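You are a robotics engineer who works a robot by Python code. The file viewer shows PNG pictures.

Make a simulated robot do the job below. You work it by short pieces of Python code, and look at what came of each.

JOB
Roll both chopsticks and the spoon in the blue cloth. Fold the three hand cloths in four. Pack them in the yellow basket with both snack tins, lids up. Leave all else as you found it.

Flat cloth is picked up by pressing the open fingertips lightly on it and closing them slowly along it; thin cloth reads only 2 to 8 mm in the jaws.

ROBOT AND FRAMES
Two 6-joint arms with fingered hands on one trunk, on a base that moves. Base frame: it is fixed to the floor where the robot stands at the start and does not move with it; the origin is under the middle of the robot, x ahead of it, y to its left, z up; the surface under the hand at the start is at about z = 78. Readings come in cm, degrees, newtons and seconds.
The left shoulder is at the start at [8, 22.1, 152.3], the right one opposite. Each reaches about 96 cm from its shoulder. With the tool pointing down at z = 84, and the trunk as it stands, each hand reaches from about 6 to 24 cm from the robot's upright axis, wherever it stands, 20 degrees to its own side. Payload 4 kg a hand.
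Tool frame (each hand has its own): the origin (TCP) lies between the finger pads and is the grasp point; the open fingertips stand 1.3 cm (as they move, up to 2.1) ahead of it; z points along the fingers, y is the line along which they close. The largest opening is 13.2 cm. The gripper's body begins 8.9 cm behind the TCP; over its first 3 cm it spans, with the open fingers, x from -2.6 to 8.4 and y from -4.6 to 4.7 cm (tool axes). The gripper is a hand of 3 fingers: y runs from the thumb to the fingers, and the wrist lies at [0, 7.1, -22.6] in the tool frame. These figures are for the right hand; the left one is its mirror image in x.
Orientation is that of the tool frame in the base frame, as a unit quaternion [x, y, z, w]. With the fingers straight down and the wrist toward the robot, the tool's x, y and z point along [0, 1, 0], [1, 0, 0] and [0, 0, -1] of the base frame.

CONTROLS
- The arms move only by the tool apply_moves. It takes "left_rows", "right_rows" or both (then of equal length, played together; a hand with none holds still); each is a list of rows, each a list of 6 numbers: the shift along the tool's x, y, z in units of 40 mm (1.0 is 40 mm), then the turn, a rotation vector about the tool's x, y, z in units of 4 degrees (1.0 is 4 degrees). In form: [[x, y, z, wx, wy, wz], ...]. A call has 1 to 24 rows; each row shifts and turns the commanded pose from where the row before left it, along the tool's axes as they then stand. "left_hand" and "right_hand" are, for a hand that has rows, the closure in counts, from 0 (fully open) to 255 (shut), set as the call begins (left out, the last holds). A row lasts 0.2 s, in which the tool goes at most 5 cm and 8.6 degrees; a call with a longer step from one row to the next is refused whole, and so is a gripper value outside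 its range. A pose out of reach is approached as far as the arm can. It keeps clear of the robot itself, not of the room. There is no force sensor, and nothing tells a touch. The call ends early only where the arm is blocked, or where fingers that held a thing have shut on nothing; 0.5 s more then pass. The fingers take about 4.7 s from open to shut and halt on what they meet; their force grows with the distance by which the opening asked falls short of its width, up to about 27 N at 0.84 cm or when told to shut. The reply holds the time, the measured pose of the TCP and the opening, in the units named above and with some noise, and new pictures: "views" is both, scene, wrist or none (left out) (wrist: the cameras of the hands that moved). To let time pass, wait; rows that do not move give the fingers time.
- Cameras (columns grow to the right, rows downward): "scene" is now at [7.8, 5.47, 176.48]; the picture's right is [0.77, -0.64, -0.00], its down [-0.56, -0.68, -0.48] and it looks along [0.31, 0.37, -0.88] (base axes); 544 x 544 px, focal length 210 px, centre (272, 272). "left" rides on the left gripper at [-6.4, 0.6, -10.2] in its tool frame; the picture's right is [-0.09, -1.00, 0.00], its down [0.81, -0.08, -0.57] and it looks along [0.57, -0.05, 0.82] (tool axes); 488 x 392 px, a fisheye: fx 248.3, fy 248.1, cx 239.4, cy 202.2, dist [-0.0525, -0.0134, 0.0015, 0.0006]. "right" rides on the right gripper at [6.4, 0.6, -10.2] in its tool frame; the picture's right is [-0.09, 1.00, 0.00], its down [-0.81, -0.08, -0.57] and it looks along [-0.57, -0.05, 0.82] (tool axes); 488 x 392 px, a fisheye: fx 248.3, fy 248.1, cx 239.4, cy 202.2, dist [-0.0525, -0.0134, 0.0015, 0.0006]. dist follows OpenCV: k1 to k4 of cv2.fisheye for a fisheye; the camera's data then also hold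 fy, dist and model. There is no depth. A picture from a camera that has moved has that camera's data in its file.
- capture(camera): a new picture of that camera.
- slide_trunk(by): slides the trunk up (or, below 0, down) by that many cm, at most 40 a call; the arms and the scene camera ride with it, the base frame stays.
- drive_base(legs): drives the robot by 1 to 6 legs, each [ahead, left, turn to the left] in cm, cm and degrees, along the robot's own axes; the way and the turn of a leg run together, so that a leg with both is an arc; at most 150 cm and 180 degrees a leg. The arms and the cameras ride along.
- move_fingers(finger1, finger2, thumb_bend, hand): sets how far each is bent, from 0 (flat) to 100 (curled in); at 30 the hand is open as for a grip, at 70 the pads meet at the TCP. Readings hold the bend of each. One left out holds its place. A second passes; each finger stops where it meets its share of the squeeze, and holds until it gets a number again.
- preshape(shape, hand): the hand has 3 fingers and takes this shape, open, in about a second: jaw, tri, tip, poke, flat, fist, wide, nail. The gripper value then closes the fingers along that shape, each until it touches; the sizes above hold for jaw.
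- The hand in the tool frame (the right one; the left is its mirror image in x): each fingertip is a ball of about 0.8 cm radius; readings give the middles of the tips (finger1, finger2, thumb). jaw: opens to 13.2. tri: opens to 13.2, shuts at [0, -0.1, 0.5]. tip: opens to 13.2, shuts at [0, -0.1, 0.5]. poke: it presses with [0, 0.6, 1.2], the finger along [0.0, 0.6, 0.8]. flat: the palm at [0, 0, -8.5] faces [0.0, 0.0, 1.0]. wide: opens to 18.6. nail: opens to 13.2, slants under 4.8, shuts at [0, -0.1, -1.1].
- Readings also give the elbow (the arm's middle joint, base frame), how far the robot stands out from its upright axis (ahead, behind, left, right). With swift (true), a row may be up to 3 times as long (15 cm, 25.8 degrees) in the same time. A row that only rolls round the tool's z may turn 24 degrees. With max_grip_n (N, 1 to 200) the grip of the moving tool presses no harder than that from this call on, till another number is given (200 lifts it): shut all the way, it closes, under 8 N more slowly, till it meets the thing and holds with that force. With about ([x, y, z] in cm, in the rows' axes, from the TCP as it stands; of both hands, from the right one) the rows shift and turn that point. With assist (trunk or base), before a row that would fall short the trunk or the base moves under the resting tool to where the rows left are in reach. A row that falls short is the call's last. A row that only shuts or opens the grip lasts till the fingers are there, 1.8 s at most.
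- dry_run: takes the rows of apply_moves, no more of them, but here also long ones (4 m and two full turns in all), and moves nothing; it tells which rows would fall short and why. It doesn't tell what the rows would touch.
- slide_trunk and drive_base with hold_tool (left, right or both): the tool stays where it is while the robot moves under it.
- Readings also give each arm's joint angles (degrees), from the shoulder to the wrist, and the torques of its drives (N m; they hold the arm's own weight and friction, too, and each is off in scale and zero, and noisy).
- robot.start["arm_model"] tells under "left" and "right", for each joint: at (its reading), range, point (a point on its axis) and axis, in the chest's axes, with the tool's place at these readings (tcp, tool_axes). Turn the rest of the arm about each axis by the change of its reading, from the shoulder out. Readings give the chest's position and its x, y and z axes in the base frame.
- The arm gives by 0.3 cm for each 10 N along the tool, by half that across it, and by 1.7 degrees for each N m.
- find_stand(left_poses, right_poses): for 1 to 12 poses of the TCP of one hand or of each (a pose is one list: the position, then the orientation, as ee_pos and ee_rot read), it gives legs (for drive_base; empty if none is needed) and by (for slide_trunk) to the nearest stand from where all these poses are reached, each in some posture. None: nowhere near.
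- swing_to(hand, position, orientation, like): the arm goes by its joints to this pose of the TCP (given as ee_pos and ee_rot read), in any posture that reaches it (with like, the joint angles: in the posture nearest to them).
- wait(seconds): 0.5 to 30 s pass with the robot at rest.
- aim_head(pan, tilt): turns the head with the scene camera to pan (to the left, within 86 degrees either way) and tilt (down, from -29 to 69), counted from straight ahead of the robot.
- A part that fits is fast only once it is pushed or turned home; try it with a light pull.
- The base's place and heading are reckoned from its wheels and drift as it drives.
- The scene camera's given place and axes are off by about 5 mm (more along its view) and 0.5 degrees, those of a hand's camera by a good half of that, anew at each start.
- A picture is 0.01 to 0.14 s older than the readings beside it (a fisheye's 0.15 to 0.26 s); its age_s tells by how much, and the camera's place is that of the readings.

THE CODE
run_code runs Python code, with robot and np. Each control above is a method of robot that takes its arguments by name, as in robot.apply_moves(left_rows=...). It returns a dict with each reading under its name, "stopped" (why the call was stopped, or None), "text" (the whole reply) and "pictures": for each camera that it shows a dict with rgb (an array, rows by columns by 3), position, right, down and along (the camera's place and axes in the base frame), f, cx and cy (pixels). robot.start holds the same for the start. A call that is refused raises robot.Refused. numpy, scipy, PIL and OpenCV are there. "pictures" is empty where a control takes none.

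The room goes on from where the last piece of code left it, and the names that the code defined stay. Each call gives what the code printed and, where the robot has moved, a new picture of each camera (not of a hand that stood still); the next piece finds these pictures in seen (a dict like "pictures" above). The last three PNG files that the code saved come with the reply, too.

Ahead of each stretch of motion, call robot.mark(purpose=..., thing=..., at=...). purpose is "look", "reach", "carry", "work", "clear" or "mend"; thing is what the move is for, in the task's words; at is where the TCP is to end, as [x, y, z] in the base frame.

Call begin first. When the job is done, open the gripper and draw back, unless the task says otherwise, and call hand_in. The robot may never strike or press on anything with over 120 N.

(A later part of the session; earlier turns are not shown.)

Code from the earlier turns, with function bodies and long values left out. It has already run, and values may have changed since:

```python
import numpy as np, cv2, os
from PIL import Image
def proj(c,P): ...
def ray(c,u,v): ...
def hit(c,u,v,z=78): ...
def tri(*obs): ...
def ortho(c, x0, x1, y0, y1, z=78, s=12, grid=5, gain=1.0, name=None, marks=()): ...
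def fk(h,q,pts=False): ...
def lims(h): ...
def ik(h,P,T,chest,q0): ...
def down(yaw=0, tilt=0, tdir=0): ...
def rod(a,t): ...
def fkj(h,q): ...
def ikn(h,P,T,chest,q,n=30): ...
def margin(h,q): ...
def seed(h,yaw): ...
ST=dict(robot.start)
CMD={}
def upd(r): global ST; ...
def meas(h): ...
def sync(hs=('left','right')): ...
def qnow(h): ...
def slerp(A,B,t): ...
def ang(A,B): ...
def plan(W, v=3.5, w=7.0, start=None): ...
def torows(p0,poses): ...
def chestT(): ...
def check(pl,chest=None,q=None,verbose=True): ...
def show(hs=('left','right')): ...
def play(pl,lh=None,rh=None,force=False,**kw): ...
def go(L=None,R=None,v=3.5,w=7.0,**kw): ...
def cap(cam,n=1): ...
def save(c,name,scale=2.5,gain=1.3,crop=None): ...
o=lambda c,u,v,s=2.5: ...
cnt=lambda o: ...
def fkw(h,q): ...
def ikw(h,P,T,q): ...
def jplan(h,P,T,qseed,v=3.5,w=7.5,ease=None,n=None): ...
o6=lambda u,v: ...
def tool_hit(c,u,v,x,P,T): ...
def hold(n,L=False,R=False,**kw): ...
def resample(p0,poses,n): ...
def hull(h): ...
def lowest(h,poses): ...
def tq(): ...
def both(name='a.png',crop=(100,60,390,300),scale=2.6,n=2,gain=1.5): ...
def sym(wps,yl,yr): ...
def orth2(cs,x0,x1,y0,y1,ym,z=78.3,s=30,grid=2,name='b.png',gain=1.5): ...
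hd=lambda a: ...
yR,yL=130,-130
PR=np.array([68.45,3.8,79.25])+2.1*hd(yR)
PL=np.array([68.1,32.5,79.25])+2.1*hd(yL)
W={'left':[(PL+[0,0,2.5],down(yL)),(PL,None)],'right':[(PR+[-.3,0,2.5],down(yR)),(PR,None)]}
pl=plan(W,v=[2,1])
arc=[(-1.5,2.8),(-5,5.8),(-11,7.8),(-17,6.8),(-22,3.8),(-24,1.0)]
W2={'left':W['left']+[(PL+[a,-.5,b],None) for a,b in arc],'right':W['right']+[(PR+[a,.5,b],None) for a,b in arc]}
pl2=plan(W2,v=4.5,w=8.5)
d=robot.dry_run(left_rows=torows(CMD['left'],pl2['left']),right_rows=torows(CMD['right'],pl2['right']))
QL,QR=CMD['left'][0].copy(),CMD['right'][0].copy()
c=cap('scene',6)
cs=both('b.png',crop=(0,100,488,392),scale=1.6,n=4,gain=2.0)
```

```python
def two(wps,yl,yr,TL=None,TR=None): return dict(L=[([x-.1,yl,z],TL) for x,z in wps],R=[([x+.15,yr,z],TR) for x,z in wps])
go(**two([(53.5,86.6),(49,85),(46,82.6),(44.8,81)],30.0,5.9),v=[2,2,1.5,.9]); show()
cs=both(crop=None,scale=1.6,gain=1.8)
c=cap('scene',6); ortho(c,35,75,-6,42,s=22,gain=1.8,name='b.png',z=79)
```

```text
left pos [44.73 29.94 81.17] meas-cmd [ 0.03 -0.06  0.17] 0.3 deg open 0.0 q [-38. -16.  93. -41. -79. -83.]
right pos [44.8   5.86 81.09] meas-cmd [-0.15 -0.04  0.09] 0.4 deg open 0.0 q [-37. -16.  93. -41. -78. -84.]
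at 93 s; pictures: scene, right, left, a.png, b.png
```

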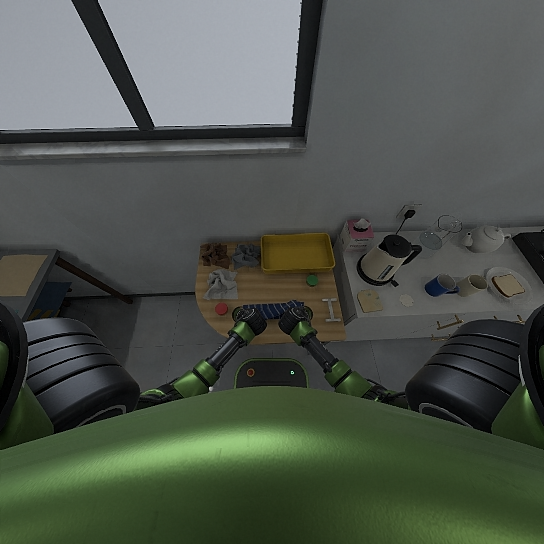

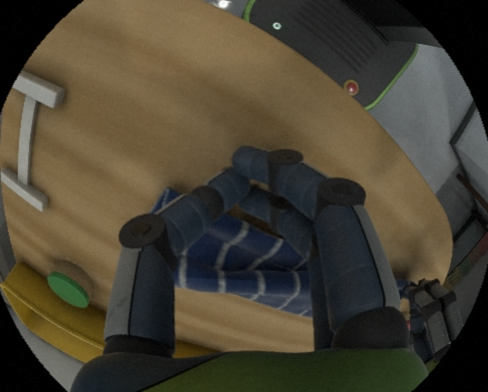

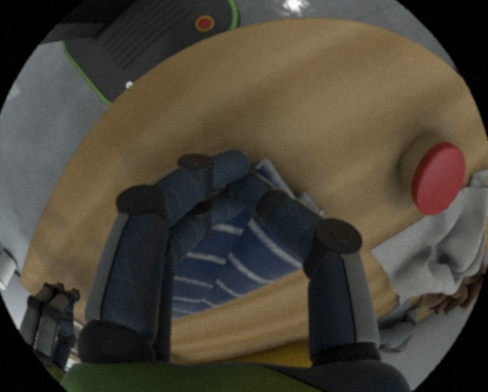

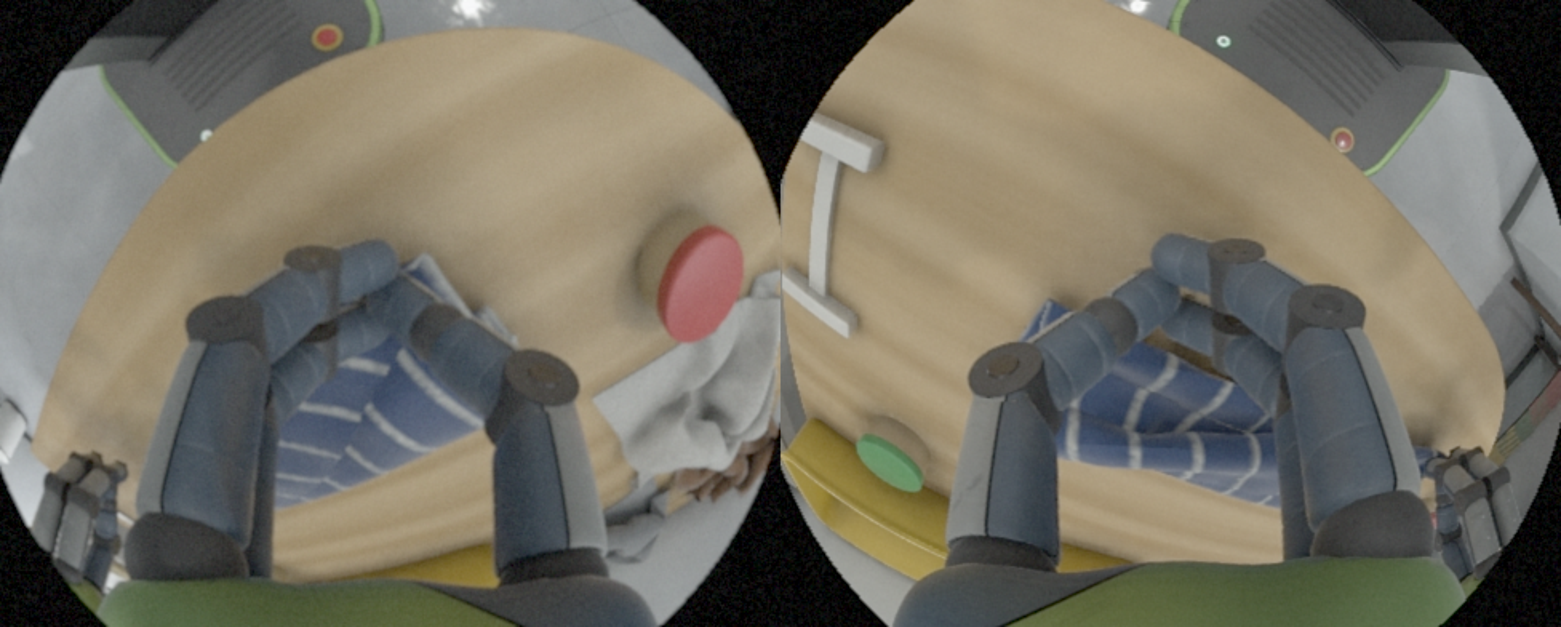

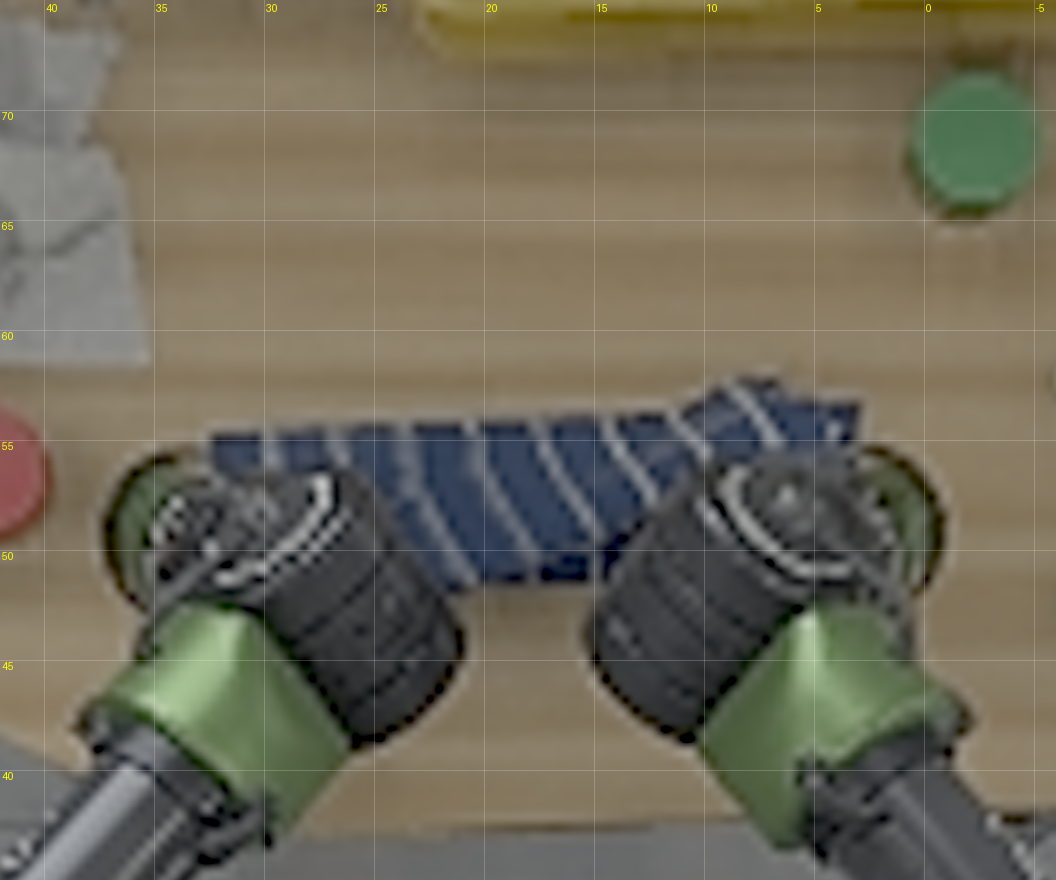

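```python
robot.mark(purpose='mend',thing='right corner of the blue cloth',at=[53,5,87])
go(R=[([47,5,85],down(138)),([52,4.5,87.5],down(160))],v=2.2,rh=cnt(3.4)); show()
cs=both(crop=None,scale=1.6,gain=1.8,n=3)
ortho(cs['right'],40,64,-4,34,s=34,gain=1.9,name='b.png',z=79.3,grid=2)
```

```text
left pos [44.72 29.94 81.11] meas-cmd [ 0.02 -0.06  0.11] 0.2 deg open 0.0 q [-38. -16.  93. -41. -78. -83.]
right pos [51.91  4.47 87.57] meas-cmd [-0.09 -0.03  0.07] 0.2 deg open 3.41 q [ -23.  -16.  104.  -30.  -60. -129.]
at 95 s; pictures: scene, right, a.png, b.png
```

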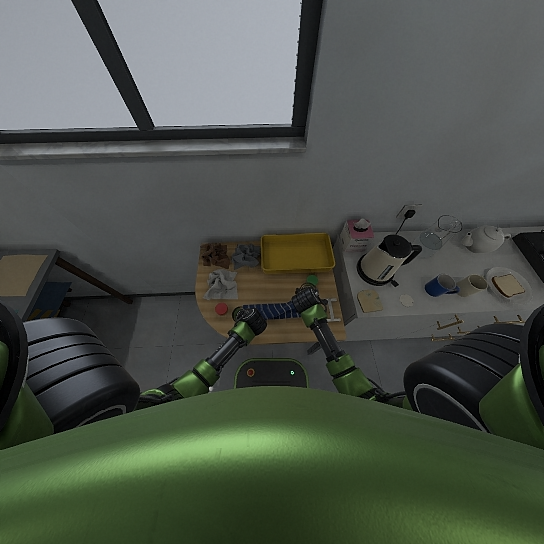

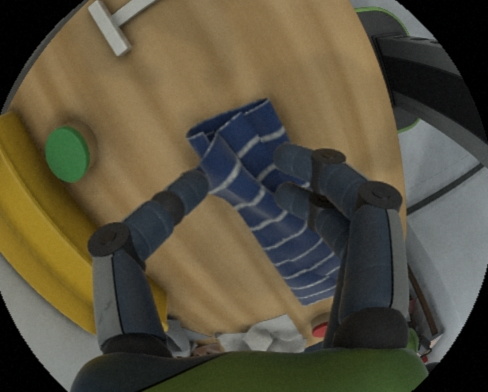

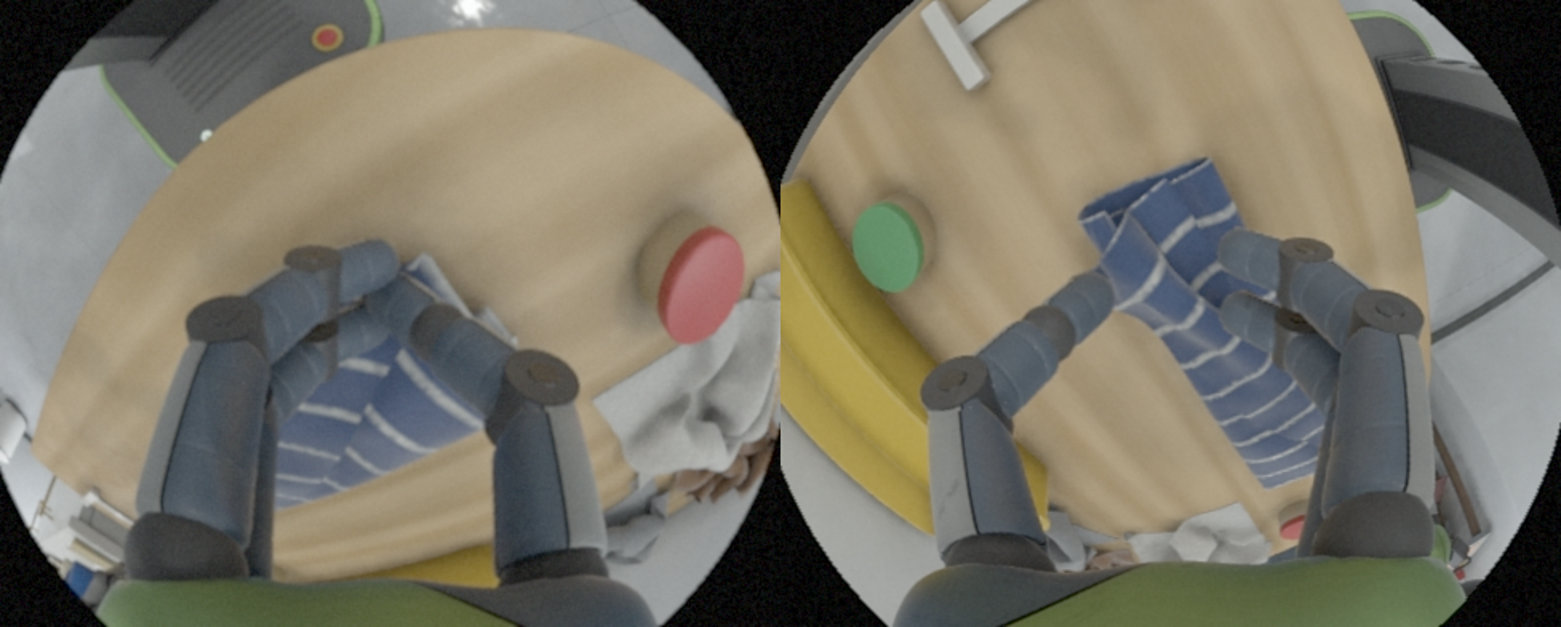

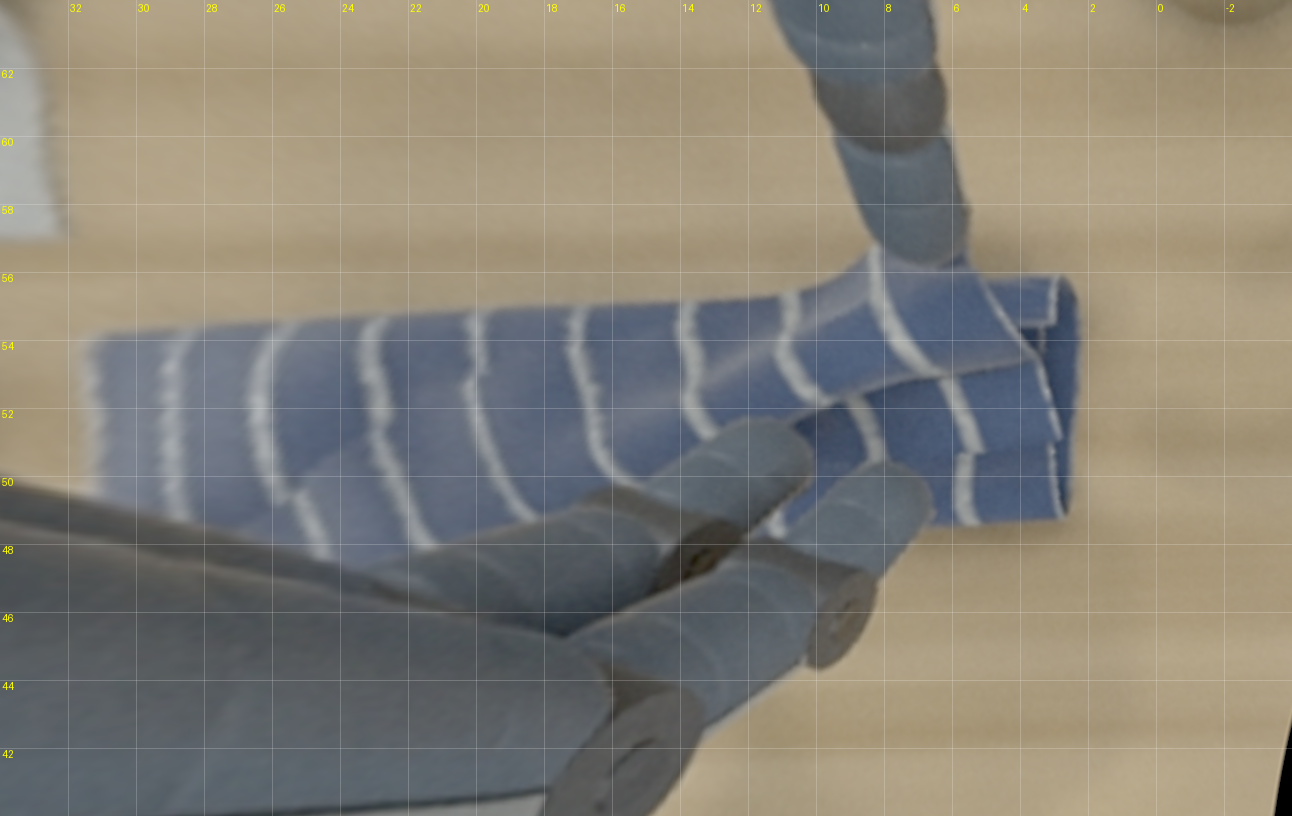

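```python
c=cap('right',10); CR7=c; save(c,'a.png',scale=6,crop=(160,85,360,315),gain=2.2)
c=cap('scene',10); save(c,'b.png',scale=12,crop=(230,280,330,340),gain=2.0)
print(CR7['position'])
```

```text
[49.24 -1.34 97.79]
at 99 s; pictures: a.png, b.png
```

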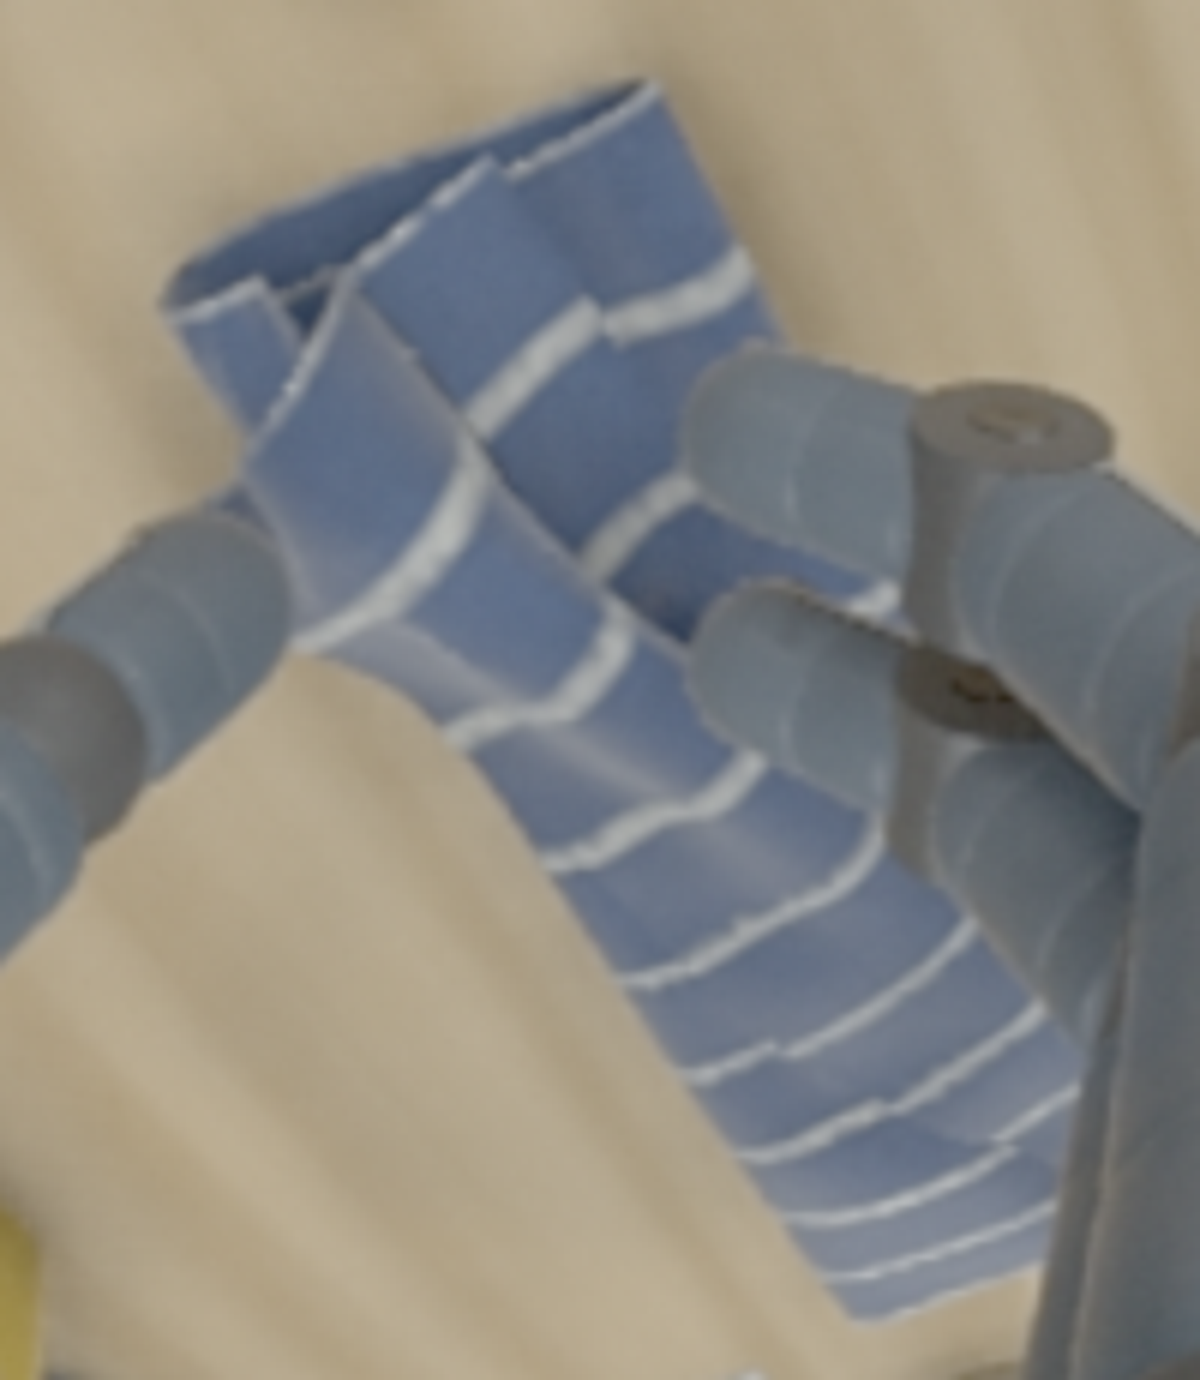

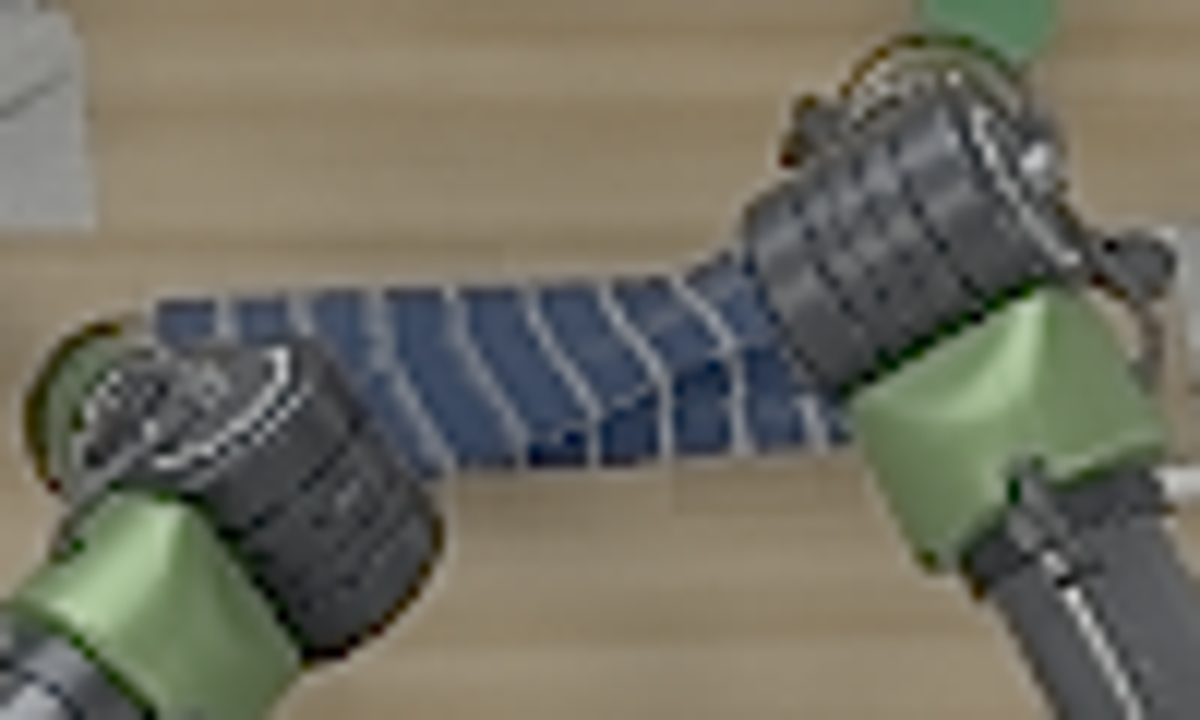

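```python
robot.mark(purpose='mend',thing='right corner of the blue cloth',at=[59,5,84])
pl=plan({'right':[([60,3.5,84.5],down(172,14,0))]},v=2,w=6); check(pl); play(pl); show(['right'])
c=cap('right',8); CR8=c; save(c,'a.png',scale=5,crop=(170,60,430,315),gain=2.2); print(c['position'])
```

```text
check right 5 rows; margins [ 87.  54.  48. 138.  54.  15.] err 0.00 max dq 6 end q [ -12.    4.   80.  -12.  -61. -157.]
right pos [59.85  3.49 84.6 ] meas-cmd [-0.15 -0.01  0.1 ] 0.4 deg open 3.41 q [ -12.    3.   82.  -11.  -61. -158.]
[60.985 -2.77  94.86 ]
at 101 s; pictures: scene, right, a.png
```

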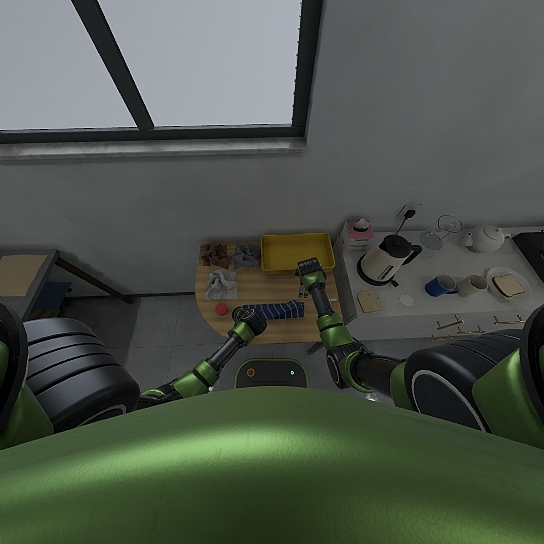

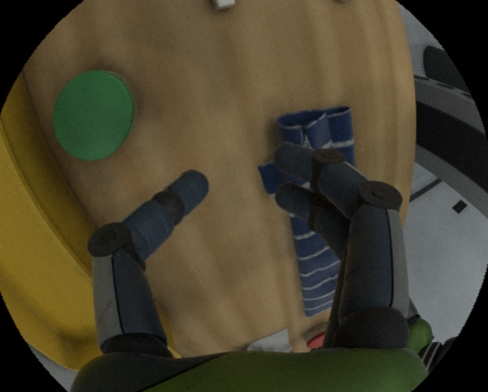

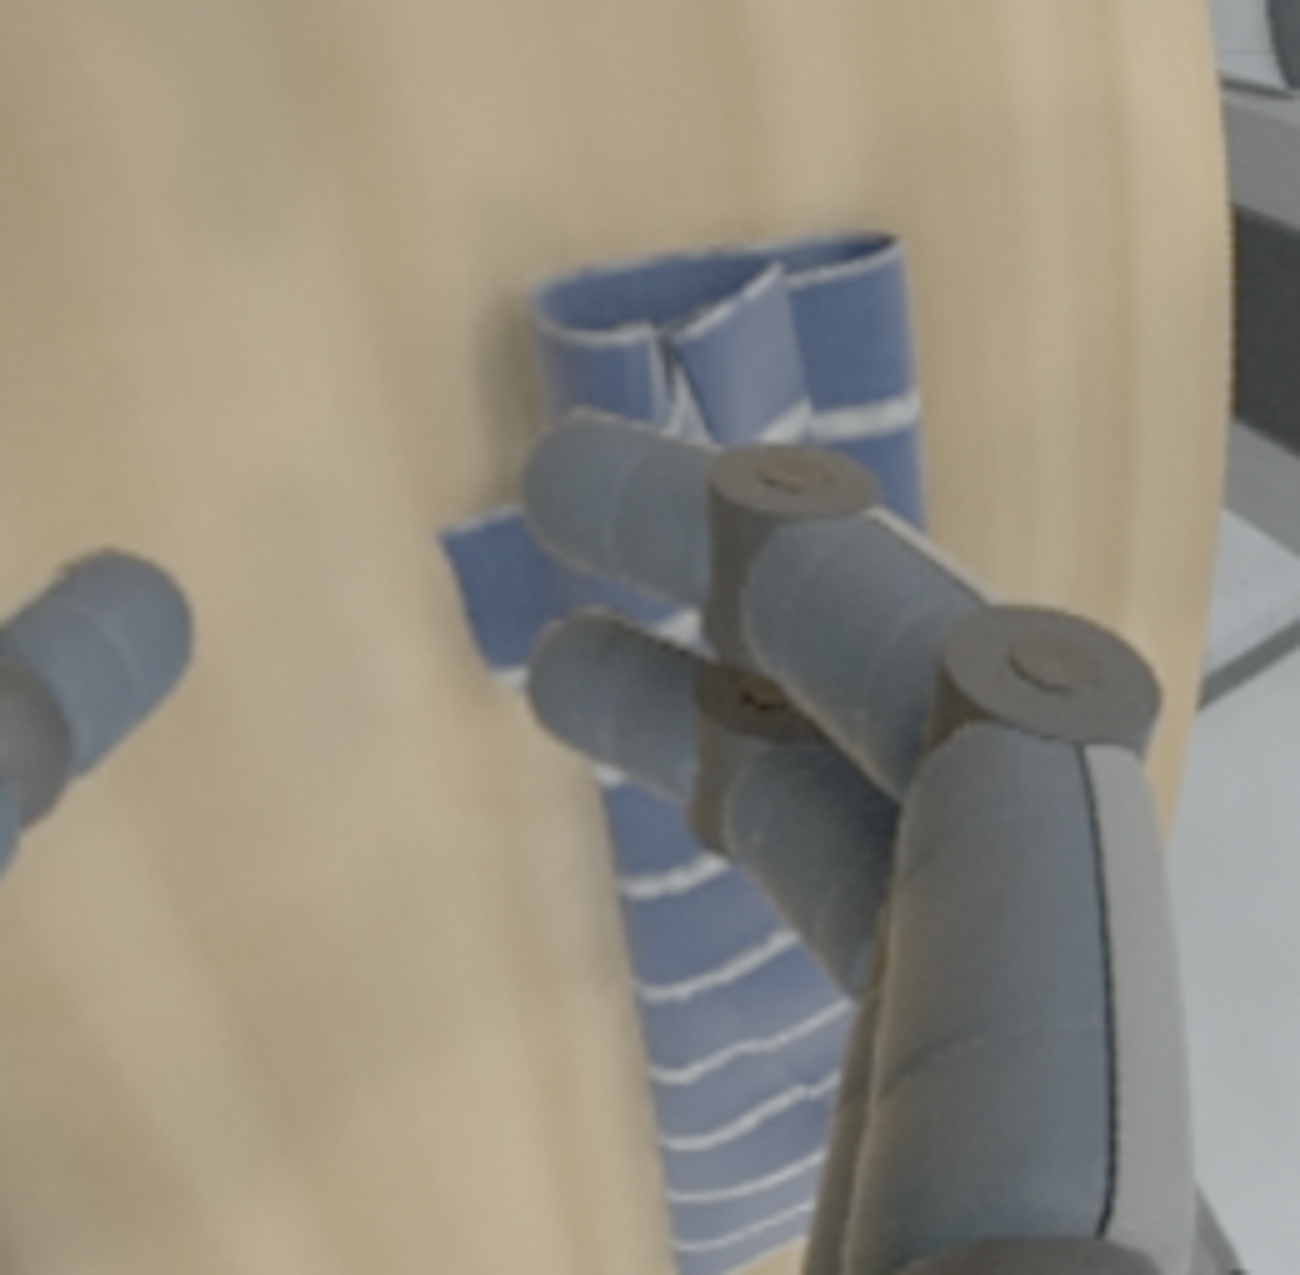

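```python
c=cap('scene',12); C2=c
o5=lambda u,v:(CR8,170+(u+.5)/5-.5,60+(v+.5)/5-.5); o7=lambda u,v:(CR7,160+(u+.5)/6-.5,85+(v+.5)/6-.5)
print('near fold',tri(o5(897,238),o7(655,83)))
print('flap hem edge',tri(o5(780,262),o7(492,157)))
print('small piece',tri(o5(652,325),o7(262,280)))
print('far fold',tri(o5(533,300),o7(162,305)))
for z in (78.3,79,80,81): print(z,hit(CR8,*o5(441,535)[1:],z).round(2),hit(CR8,*o5(500,680)[1:],z).round(2), proj(CR7,hit(CR8,*o5(441,535)[1:],z)).round(1),((proj(CR7,hit(CR8,*o5(441,535)[1:],z))-[160,85])*6).round())
ortho(c,44,64,-2,20,z=79,s=45,gain=2,grid=1,name='a.png',marks=[hit(CR8,*o5(441,535)[1:],z) for z in (78.3,79,80,81)])
```

```text
near fold (array([48.6591113 ,  2.84573385, 78.51719931]), [array([0.1, 0.5]), array([-0.2, -0.5])])
flap hem edge (array([51.0300261,  2.9148679, 78.4280204]), [array([0.1, 0.9]), array([-0.2, -0.8])])
small piece (array([54.17186803,  2.81702707, 79.99116117]), [array([0. , 0.3]), array([-0.1, -0.2])])
far fold (array([55.64212685,  2.44137142, 79.41510262]), [array([0.4, 3.1]), array([-0.8, -2.5])])
78.3 [57.36  5.85 78.3 ] [56.89  8.76 78.3 ] [190.9 169. ] [186. 504.]
79 [57.51  5.49 79.  ] [57.06  8.27 79.  ] [186.  170.1] [156. 511.]
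80 [57.73  4.97 80.  ] [57.31  7.58 80.  ] [178.5 171.8] [111. 521.]
81 [57.95  4.45 81.  ] [57.56  6.88 81.  ] [170.2 173.6] [ 61. 532.]
at 104 s; pictures: a.png
```

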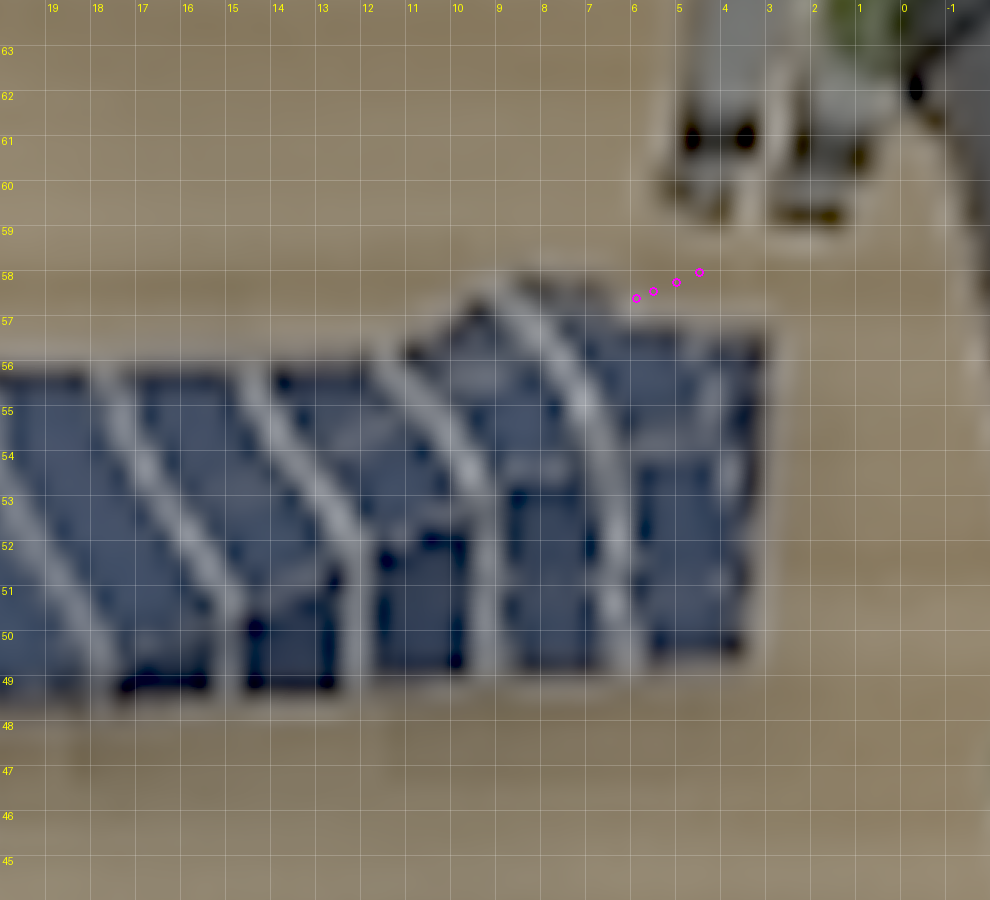

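```python
SB=np.array([.5,.5,0])  # scene camera offset seen against the hand cameras
def inscene(P,z=79):  # where a true point shows in the scene's top-down map
    uv=proj(C2,P+SB); return hit(C2,uv[0],uv[1],z)
for nm,pts in (('stripe1',[(478,450),(440,545),(365,615),(297,640)]),('stripe2',[(620,620),(565,712),(500,722),(450,738)])):
    for u,v in pts:
        print(nm,(u,v),'  '.join('z%g:%s->%s'%(z,hit(CR7,*o7(u,v)[1:],z)[:2].round(1),inscene(hit(CR7,*o7(u,v)[1:],z))[:2].round(1)) for z in (79.5,80.5,81.5)))
ims=[np.array(ortho(cc,48,60,0,14,z=z,s=32,gain=2.1,grid=1)) for z in (80,81.2) for cc in (CR7,CR8,C2)]
Image.fromarray(np.vstack([np.hstack(ims[:3]),np.hstack(ims[3:])])).save('a.png')
```

```text
stripe1 (478, 450) z79.5:[52.9  6.4]->[53.5  6.8]  z80.5:[52.7  6. ]->[53.6  6.3]  z81.5:[52.5  5.5]->[53.8  5.7]
stripe1 (440, 545) z79.5:[54.   7.5]->[54.6  7.9]  z80.5:[53.7  7. ]->[54.7  7.3]  z81.5:[53.4  6.5]->[54.8  6.7]
stripe1 (365, 615) z79.5:[55.4  8.1]->[56.1  8.5]  z80.5:[55.1  7.6]->[56.1  7.9]  z81.5:[54.8  7. ]->[56.1  7.3]
stripe1 (297, 640) z79.5:[56.5  8. ]->[57.2  8.5]  z80.5:[56.1  7.5]->[57.2  7.8]  z81.5:[55.7  7. ]->[57.1  7.2]
stripe2 (620, 620) z79.5:[52.1  9.7]->[52.8 10.2]  z80.5:[52.   9.1]->[53.   9.5]  z81.5:[51.8  8.5]->[53.1  8.8]
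stripe2 (565, 712) z79.5:[53.5 10.9]->[54.2 11.3]  z80.5:[53.3 10.2]->[54.3 10.6]  z81.5:[53.   9.5]->[54.4  9.8]
stripe2 (500, 722) z79.5:[54.5 10.6]->[55.1 11.1]  z80.5:[54.2 10. ]->[55.2 10.3]  z81.5:[53.9  9.3]->[55.3  9.6]
stripe2 (450, 738) z79.5:[55.3 10.6]->[56. 11.]  z80.5:[55.   9.9]->[56.  10.3]  z81.5:[54.6  9.3]->[56.   9.5]
at 104 s; pictures: a.png
```

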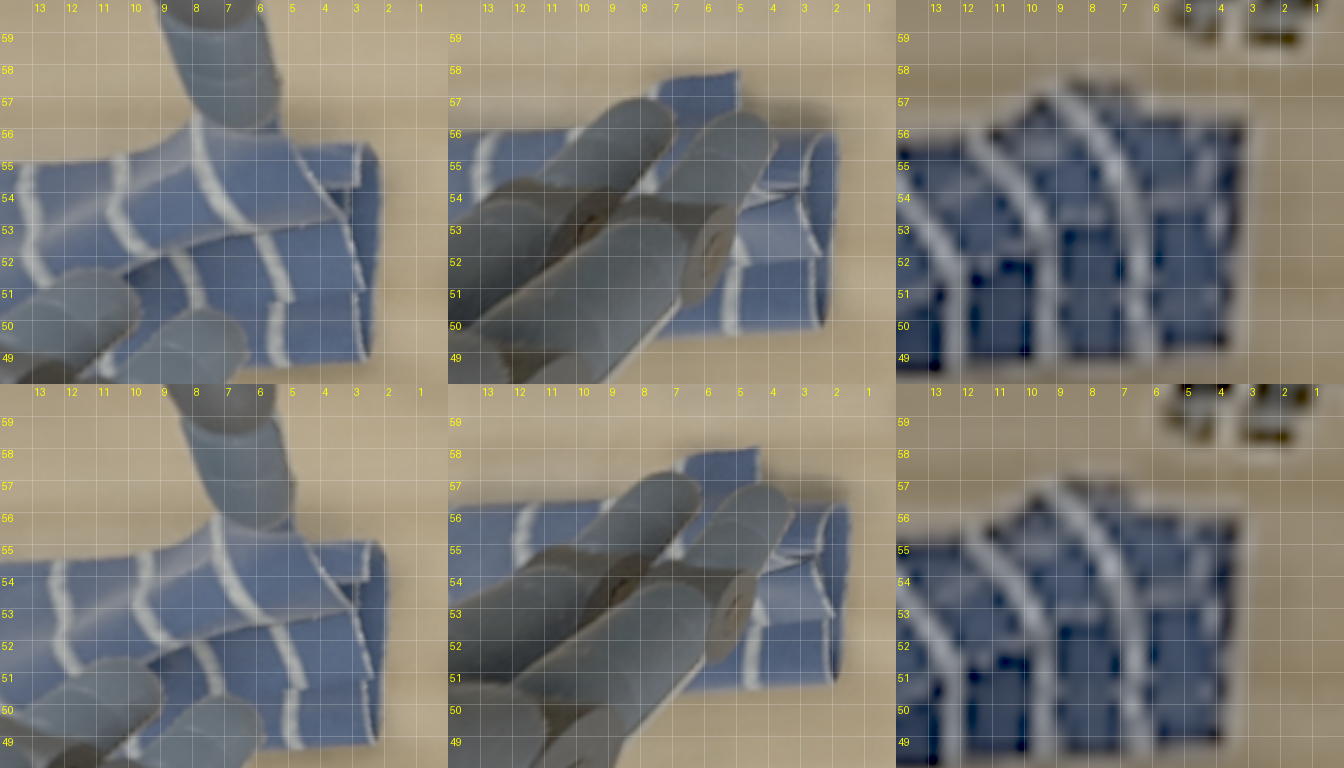

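```python
def by_thumb(C,T,o): return np.array(C,float)-T@np.array([0,-(o/2+.86),.39])
T=down(176,24,356); o_=4.6
robot.mark(purpose='mend',thing='right corner of the blue cloth',at=[float(x) for x in by_thumb([61,6.3,79],T,o_)])
go(R=[(by_thumb([56.9,7.2,82.2],T,o_),T),(by_thumb([56.6,7.2,80.0],T,o_),T),(by_thumb([56.6,7.2,78.9],T,o_),T)],v=[1.6,1.1,.55],rh=cnt(o_)); show(['right'])
go(R=[(by_thumb([61.6,6.2,78.95],T,o_),T)],v=1.0); show(['right'])
go(R=[([61,6,82.5],down(176,4,356))],v=1.5,w=7,rh=cnt(2.2)); show(['right'])
c=cap('right',4); CR9=c; save(c,'a.png',scale=4,crop=(130,40,430,315),gain=2.2)
ortho(c,48,70,-2,20,z=78.3,s=42,gain=2,grid=1,name='b.png',marks=[meas('right')[0]])
```

```text
right pos [53.78  7.4  80.73] meas-cmd [-0.1   0.01  0.19] 0.2 deg open 4.56 q [ -17.    3.   75.   -6.  -63. -157.]
right pos [58.71  6.37 80.73] meas-cmd [-0.17 -0.02  0.14] 0.2 deg open 4.58 q [ -14.   10.   66.   -5.  -61. -161.]
right pos [60.94  6.03 82.54] meas-cmd [-0.06  0.03  0.04] 0.1 deg open 2.23 q [ -16.    0.   81.  -16.  -48. -153.]
at 110 s; pictures: scene, right, a.png, b.png
```

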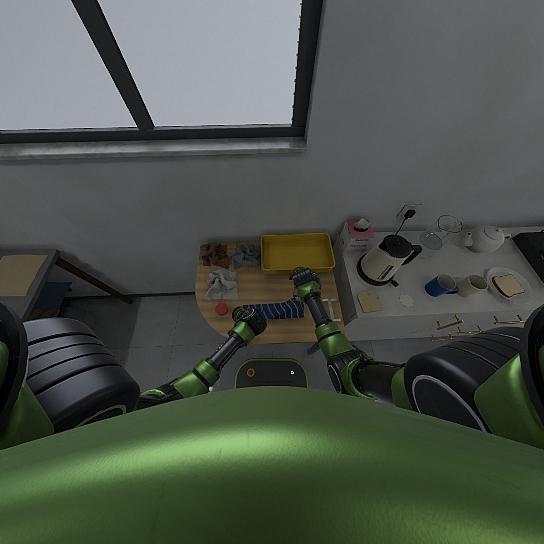

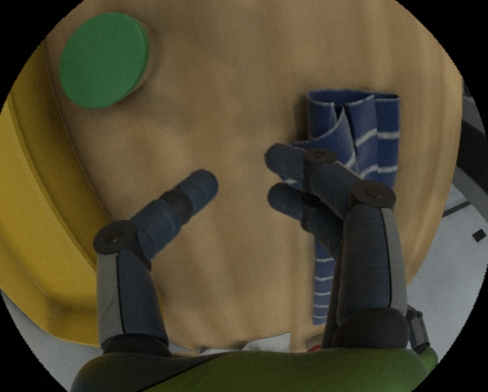

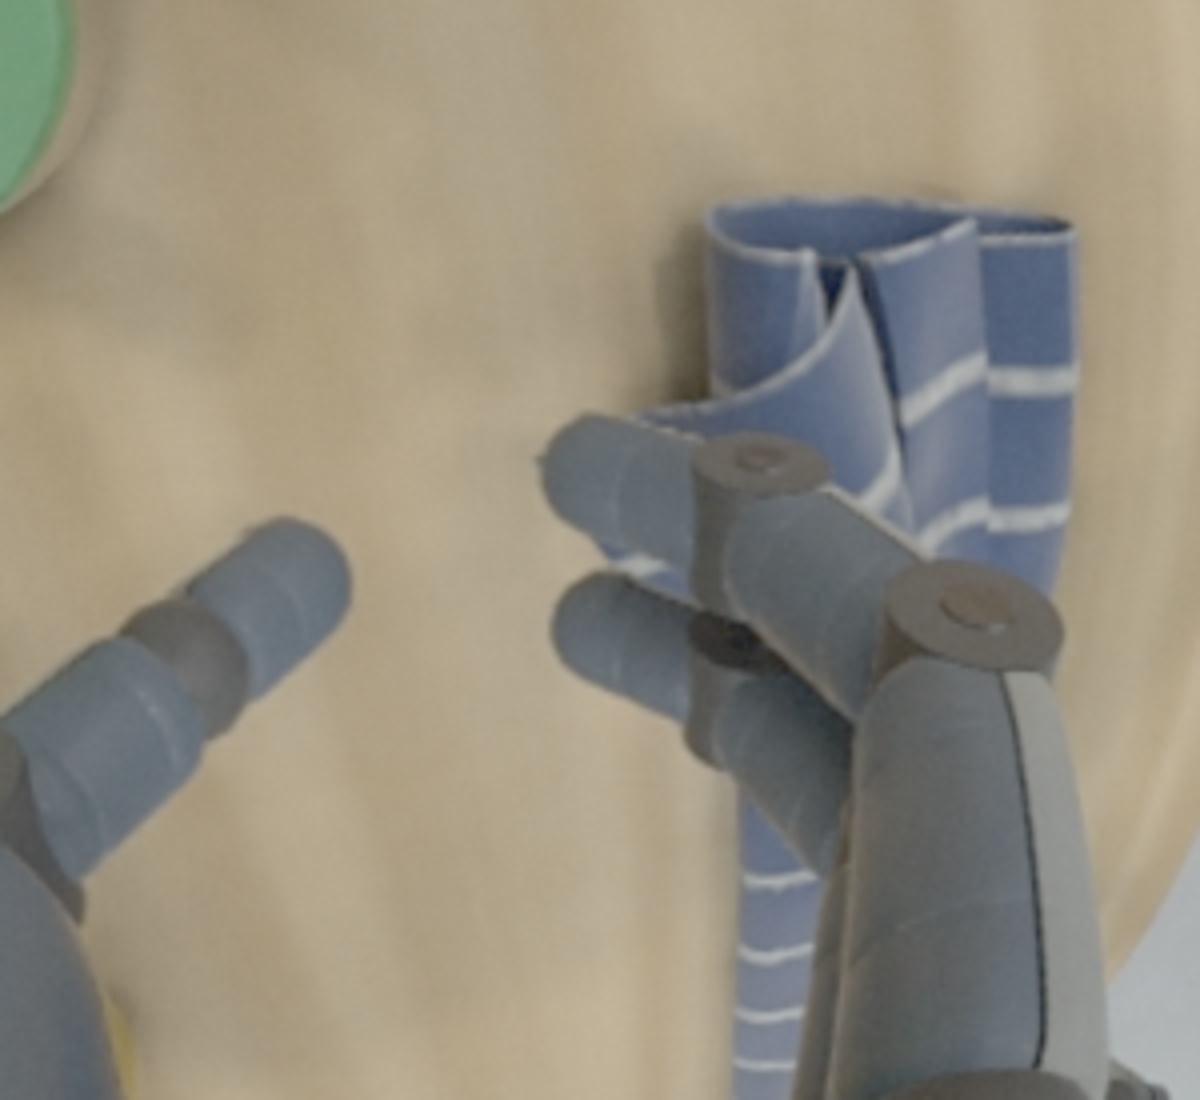

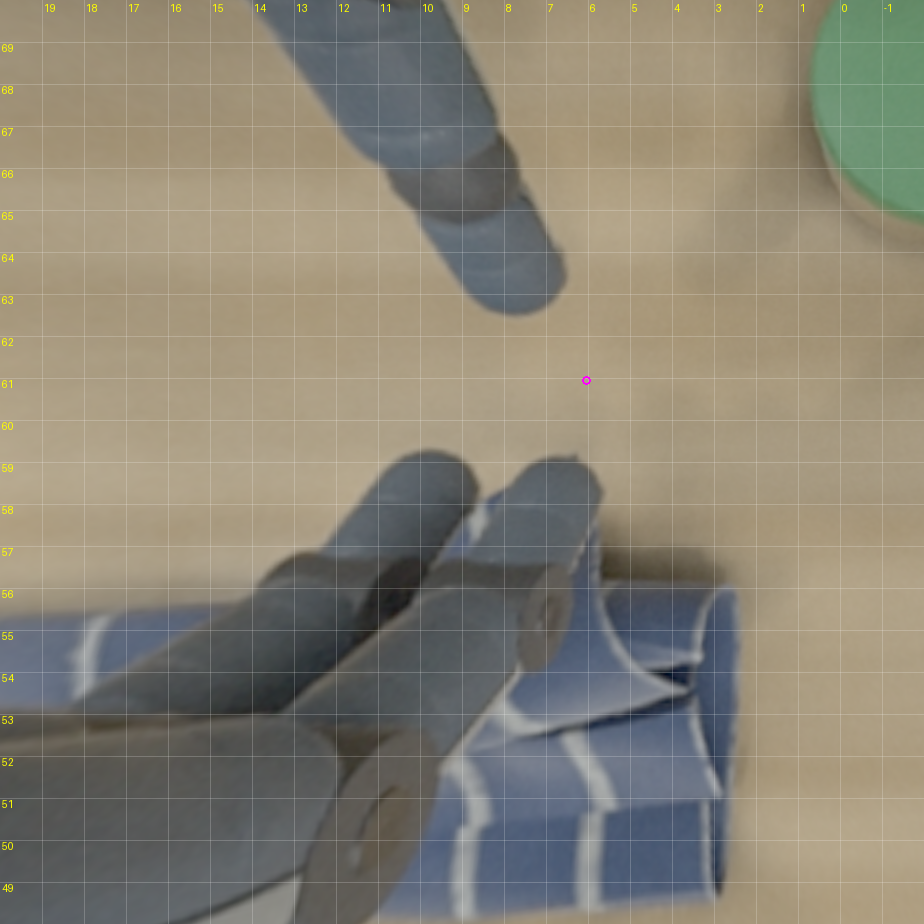

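```python
C2=cap('scene',12)
o4=lambda u,v:(CR9,130+(u+.5)/4-.5,40+(v+.5)/4-.5)
pts=[hit(CR9,*o4(535,460)[1:],z) for z in (78.3,79,80,81)]+[hit(CR9,*o4(618,567)[1:],z) for z in (78.3,79,80,81)]
print(np.round(pts,2))
ortho(C2,48,66,-2,18,z=79,s=50,gain=2,grid=1,name='a.png',marks=[inscene(p) for p in pts])
```

```text
[[59.18  6.32 78.3 ]
 [59.25  5.99 79.  ]
 [59.36  5.53 80.  ]
 [59.46  5.07 81.  ]
 [57.97  8.58 78.3 ]
 [58.1   8.14 79.  ]
 [58.29  7.52 80.  ]
 [58.48  6.91 81.  ]]
at 113 s; pictures: a.png
```

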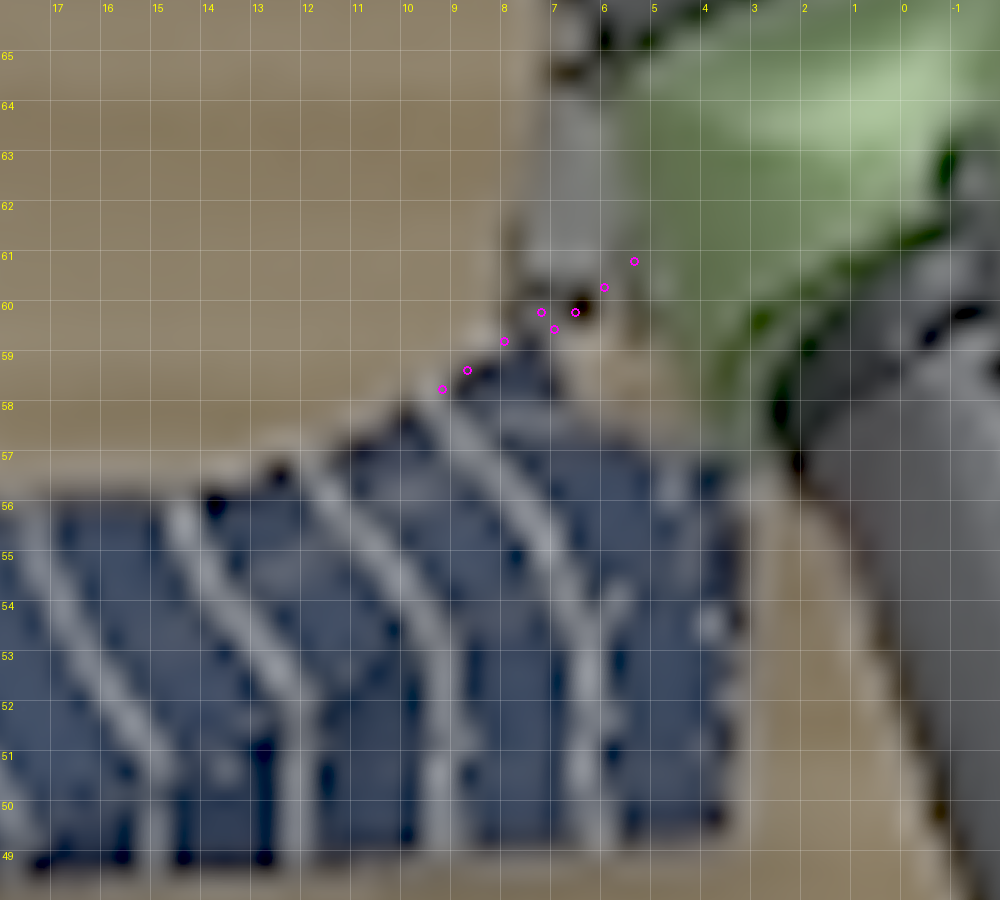

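```python
robot.mark(purpose='mend',thing='right corner of the blue cloth',at=[62.8,6.8,79.3])
go(L=[([46.5,30,82.5],None),([50,29.5,83.5],None),([50.5,29.5,83.5],None)],R=[([59.2,7.6,81.2],down(180)),([58.8,7.7,80],None),([58.8,7.7,79.25],None)],v=[1.2,1.2,.4]); show()
go(L=[([52,29.3,83.5],None)],R=[([63.0,6.9,79.25],None)],v=.9)
go(R=[([62.2,6.6,81.3],None)],v=1.1,rh=cnt(2.3)); show()
cs=both(crop=None,scale=1.6,gain=2,n=3)
ortho(cs['right'],48,70,-2,20,z=78.3,s=42,gain=2,grid=1,name='b.png',marks=[meas('right')[0]])
```

```text
left pos [50.48 29.5  83.62] meas-cmd [-0.02  0.    0.12] 0.2 deg open 0.0 q [-32. -10.  92. -40. -79. -91.]
right pos [58.66  7.71 79.48] meas-cmd [-0.14  0.01  0.23] 0.2 deg open 2.16 q [ -20.   -3.   78.  -21.  -38. -148.]
left pos [52.03 29.28 83.65] meas-cmd [ 0.03 -0.02  0.15] 0.2 deg open 0.0 q [-31.  -8.  90. -40. -78. -92.]
right pos [62.08  6.58 81.32] meas-cmd [-0.12 -0.02  0.02] 0.2 deg open 2.21 q [ -17.    0.   78.  -16.  -40. -155.]
at 118 s; pictures: scene, right, left, a.png, b.png
```

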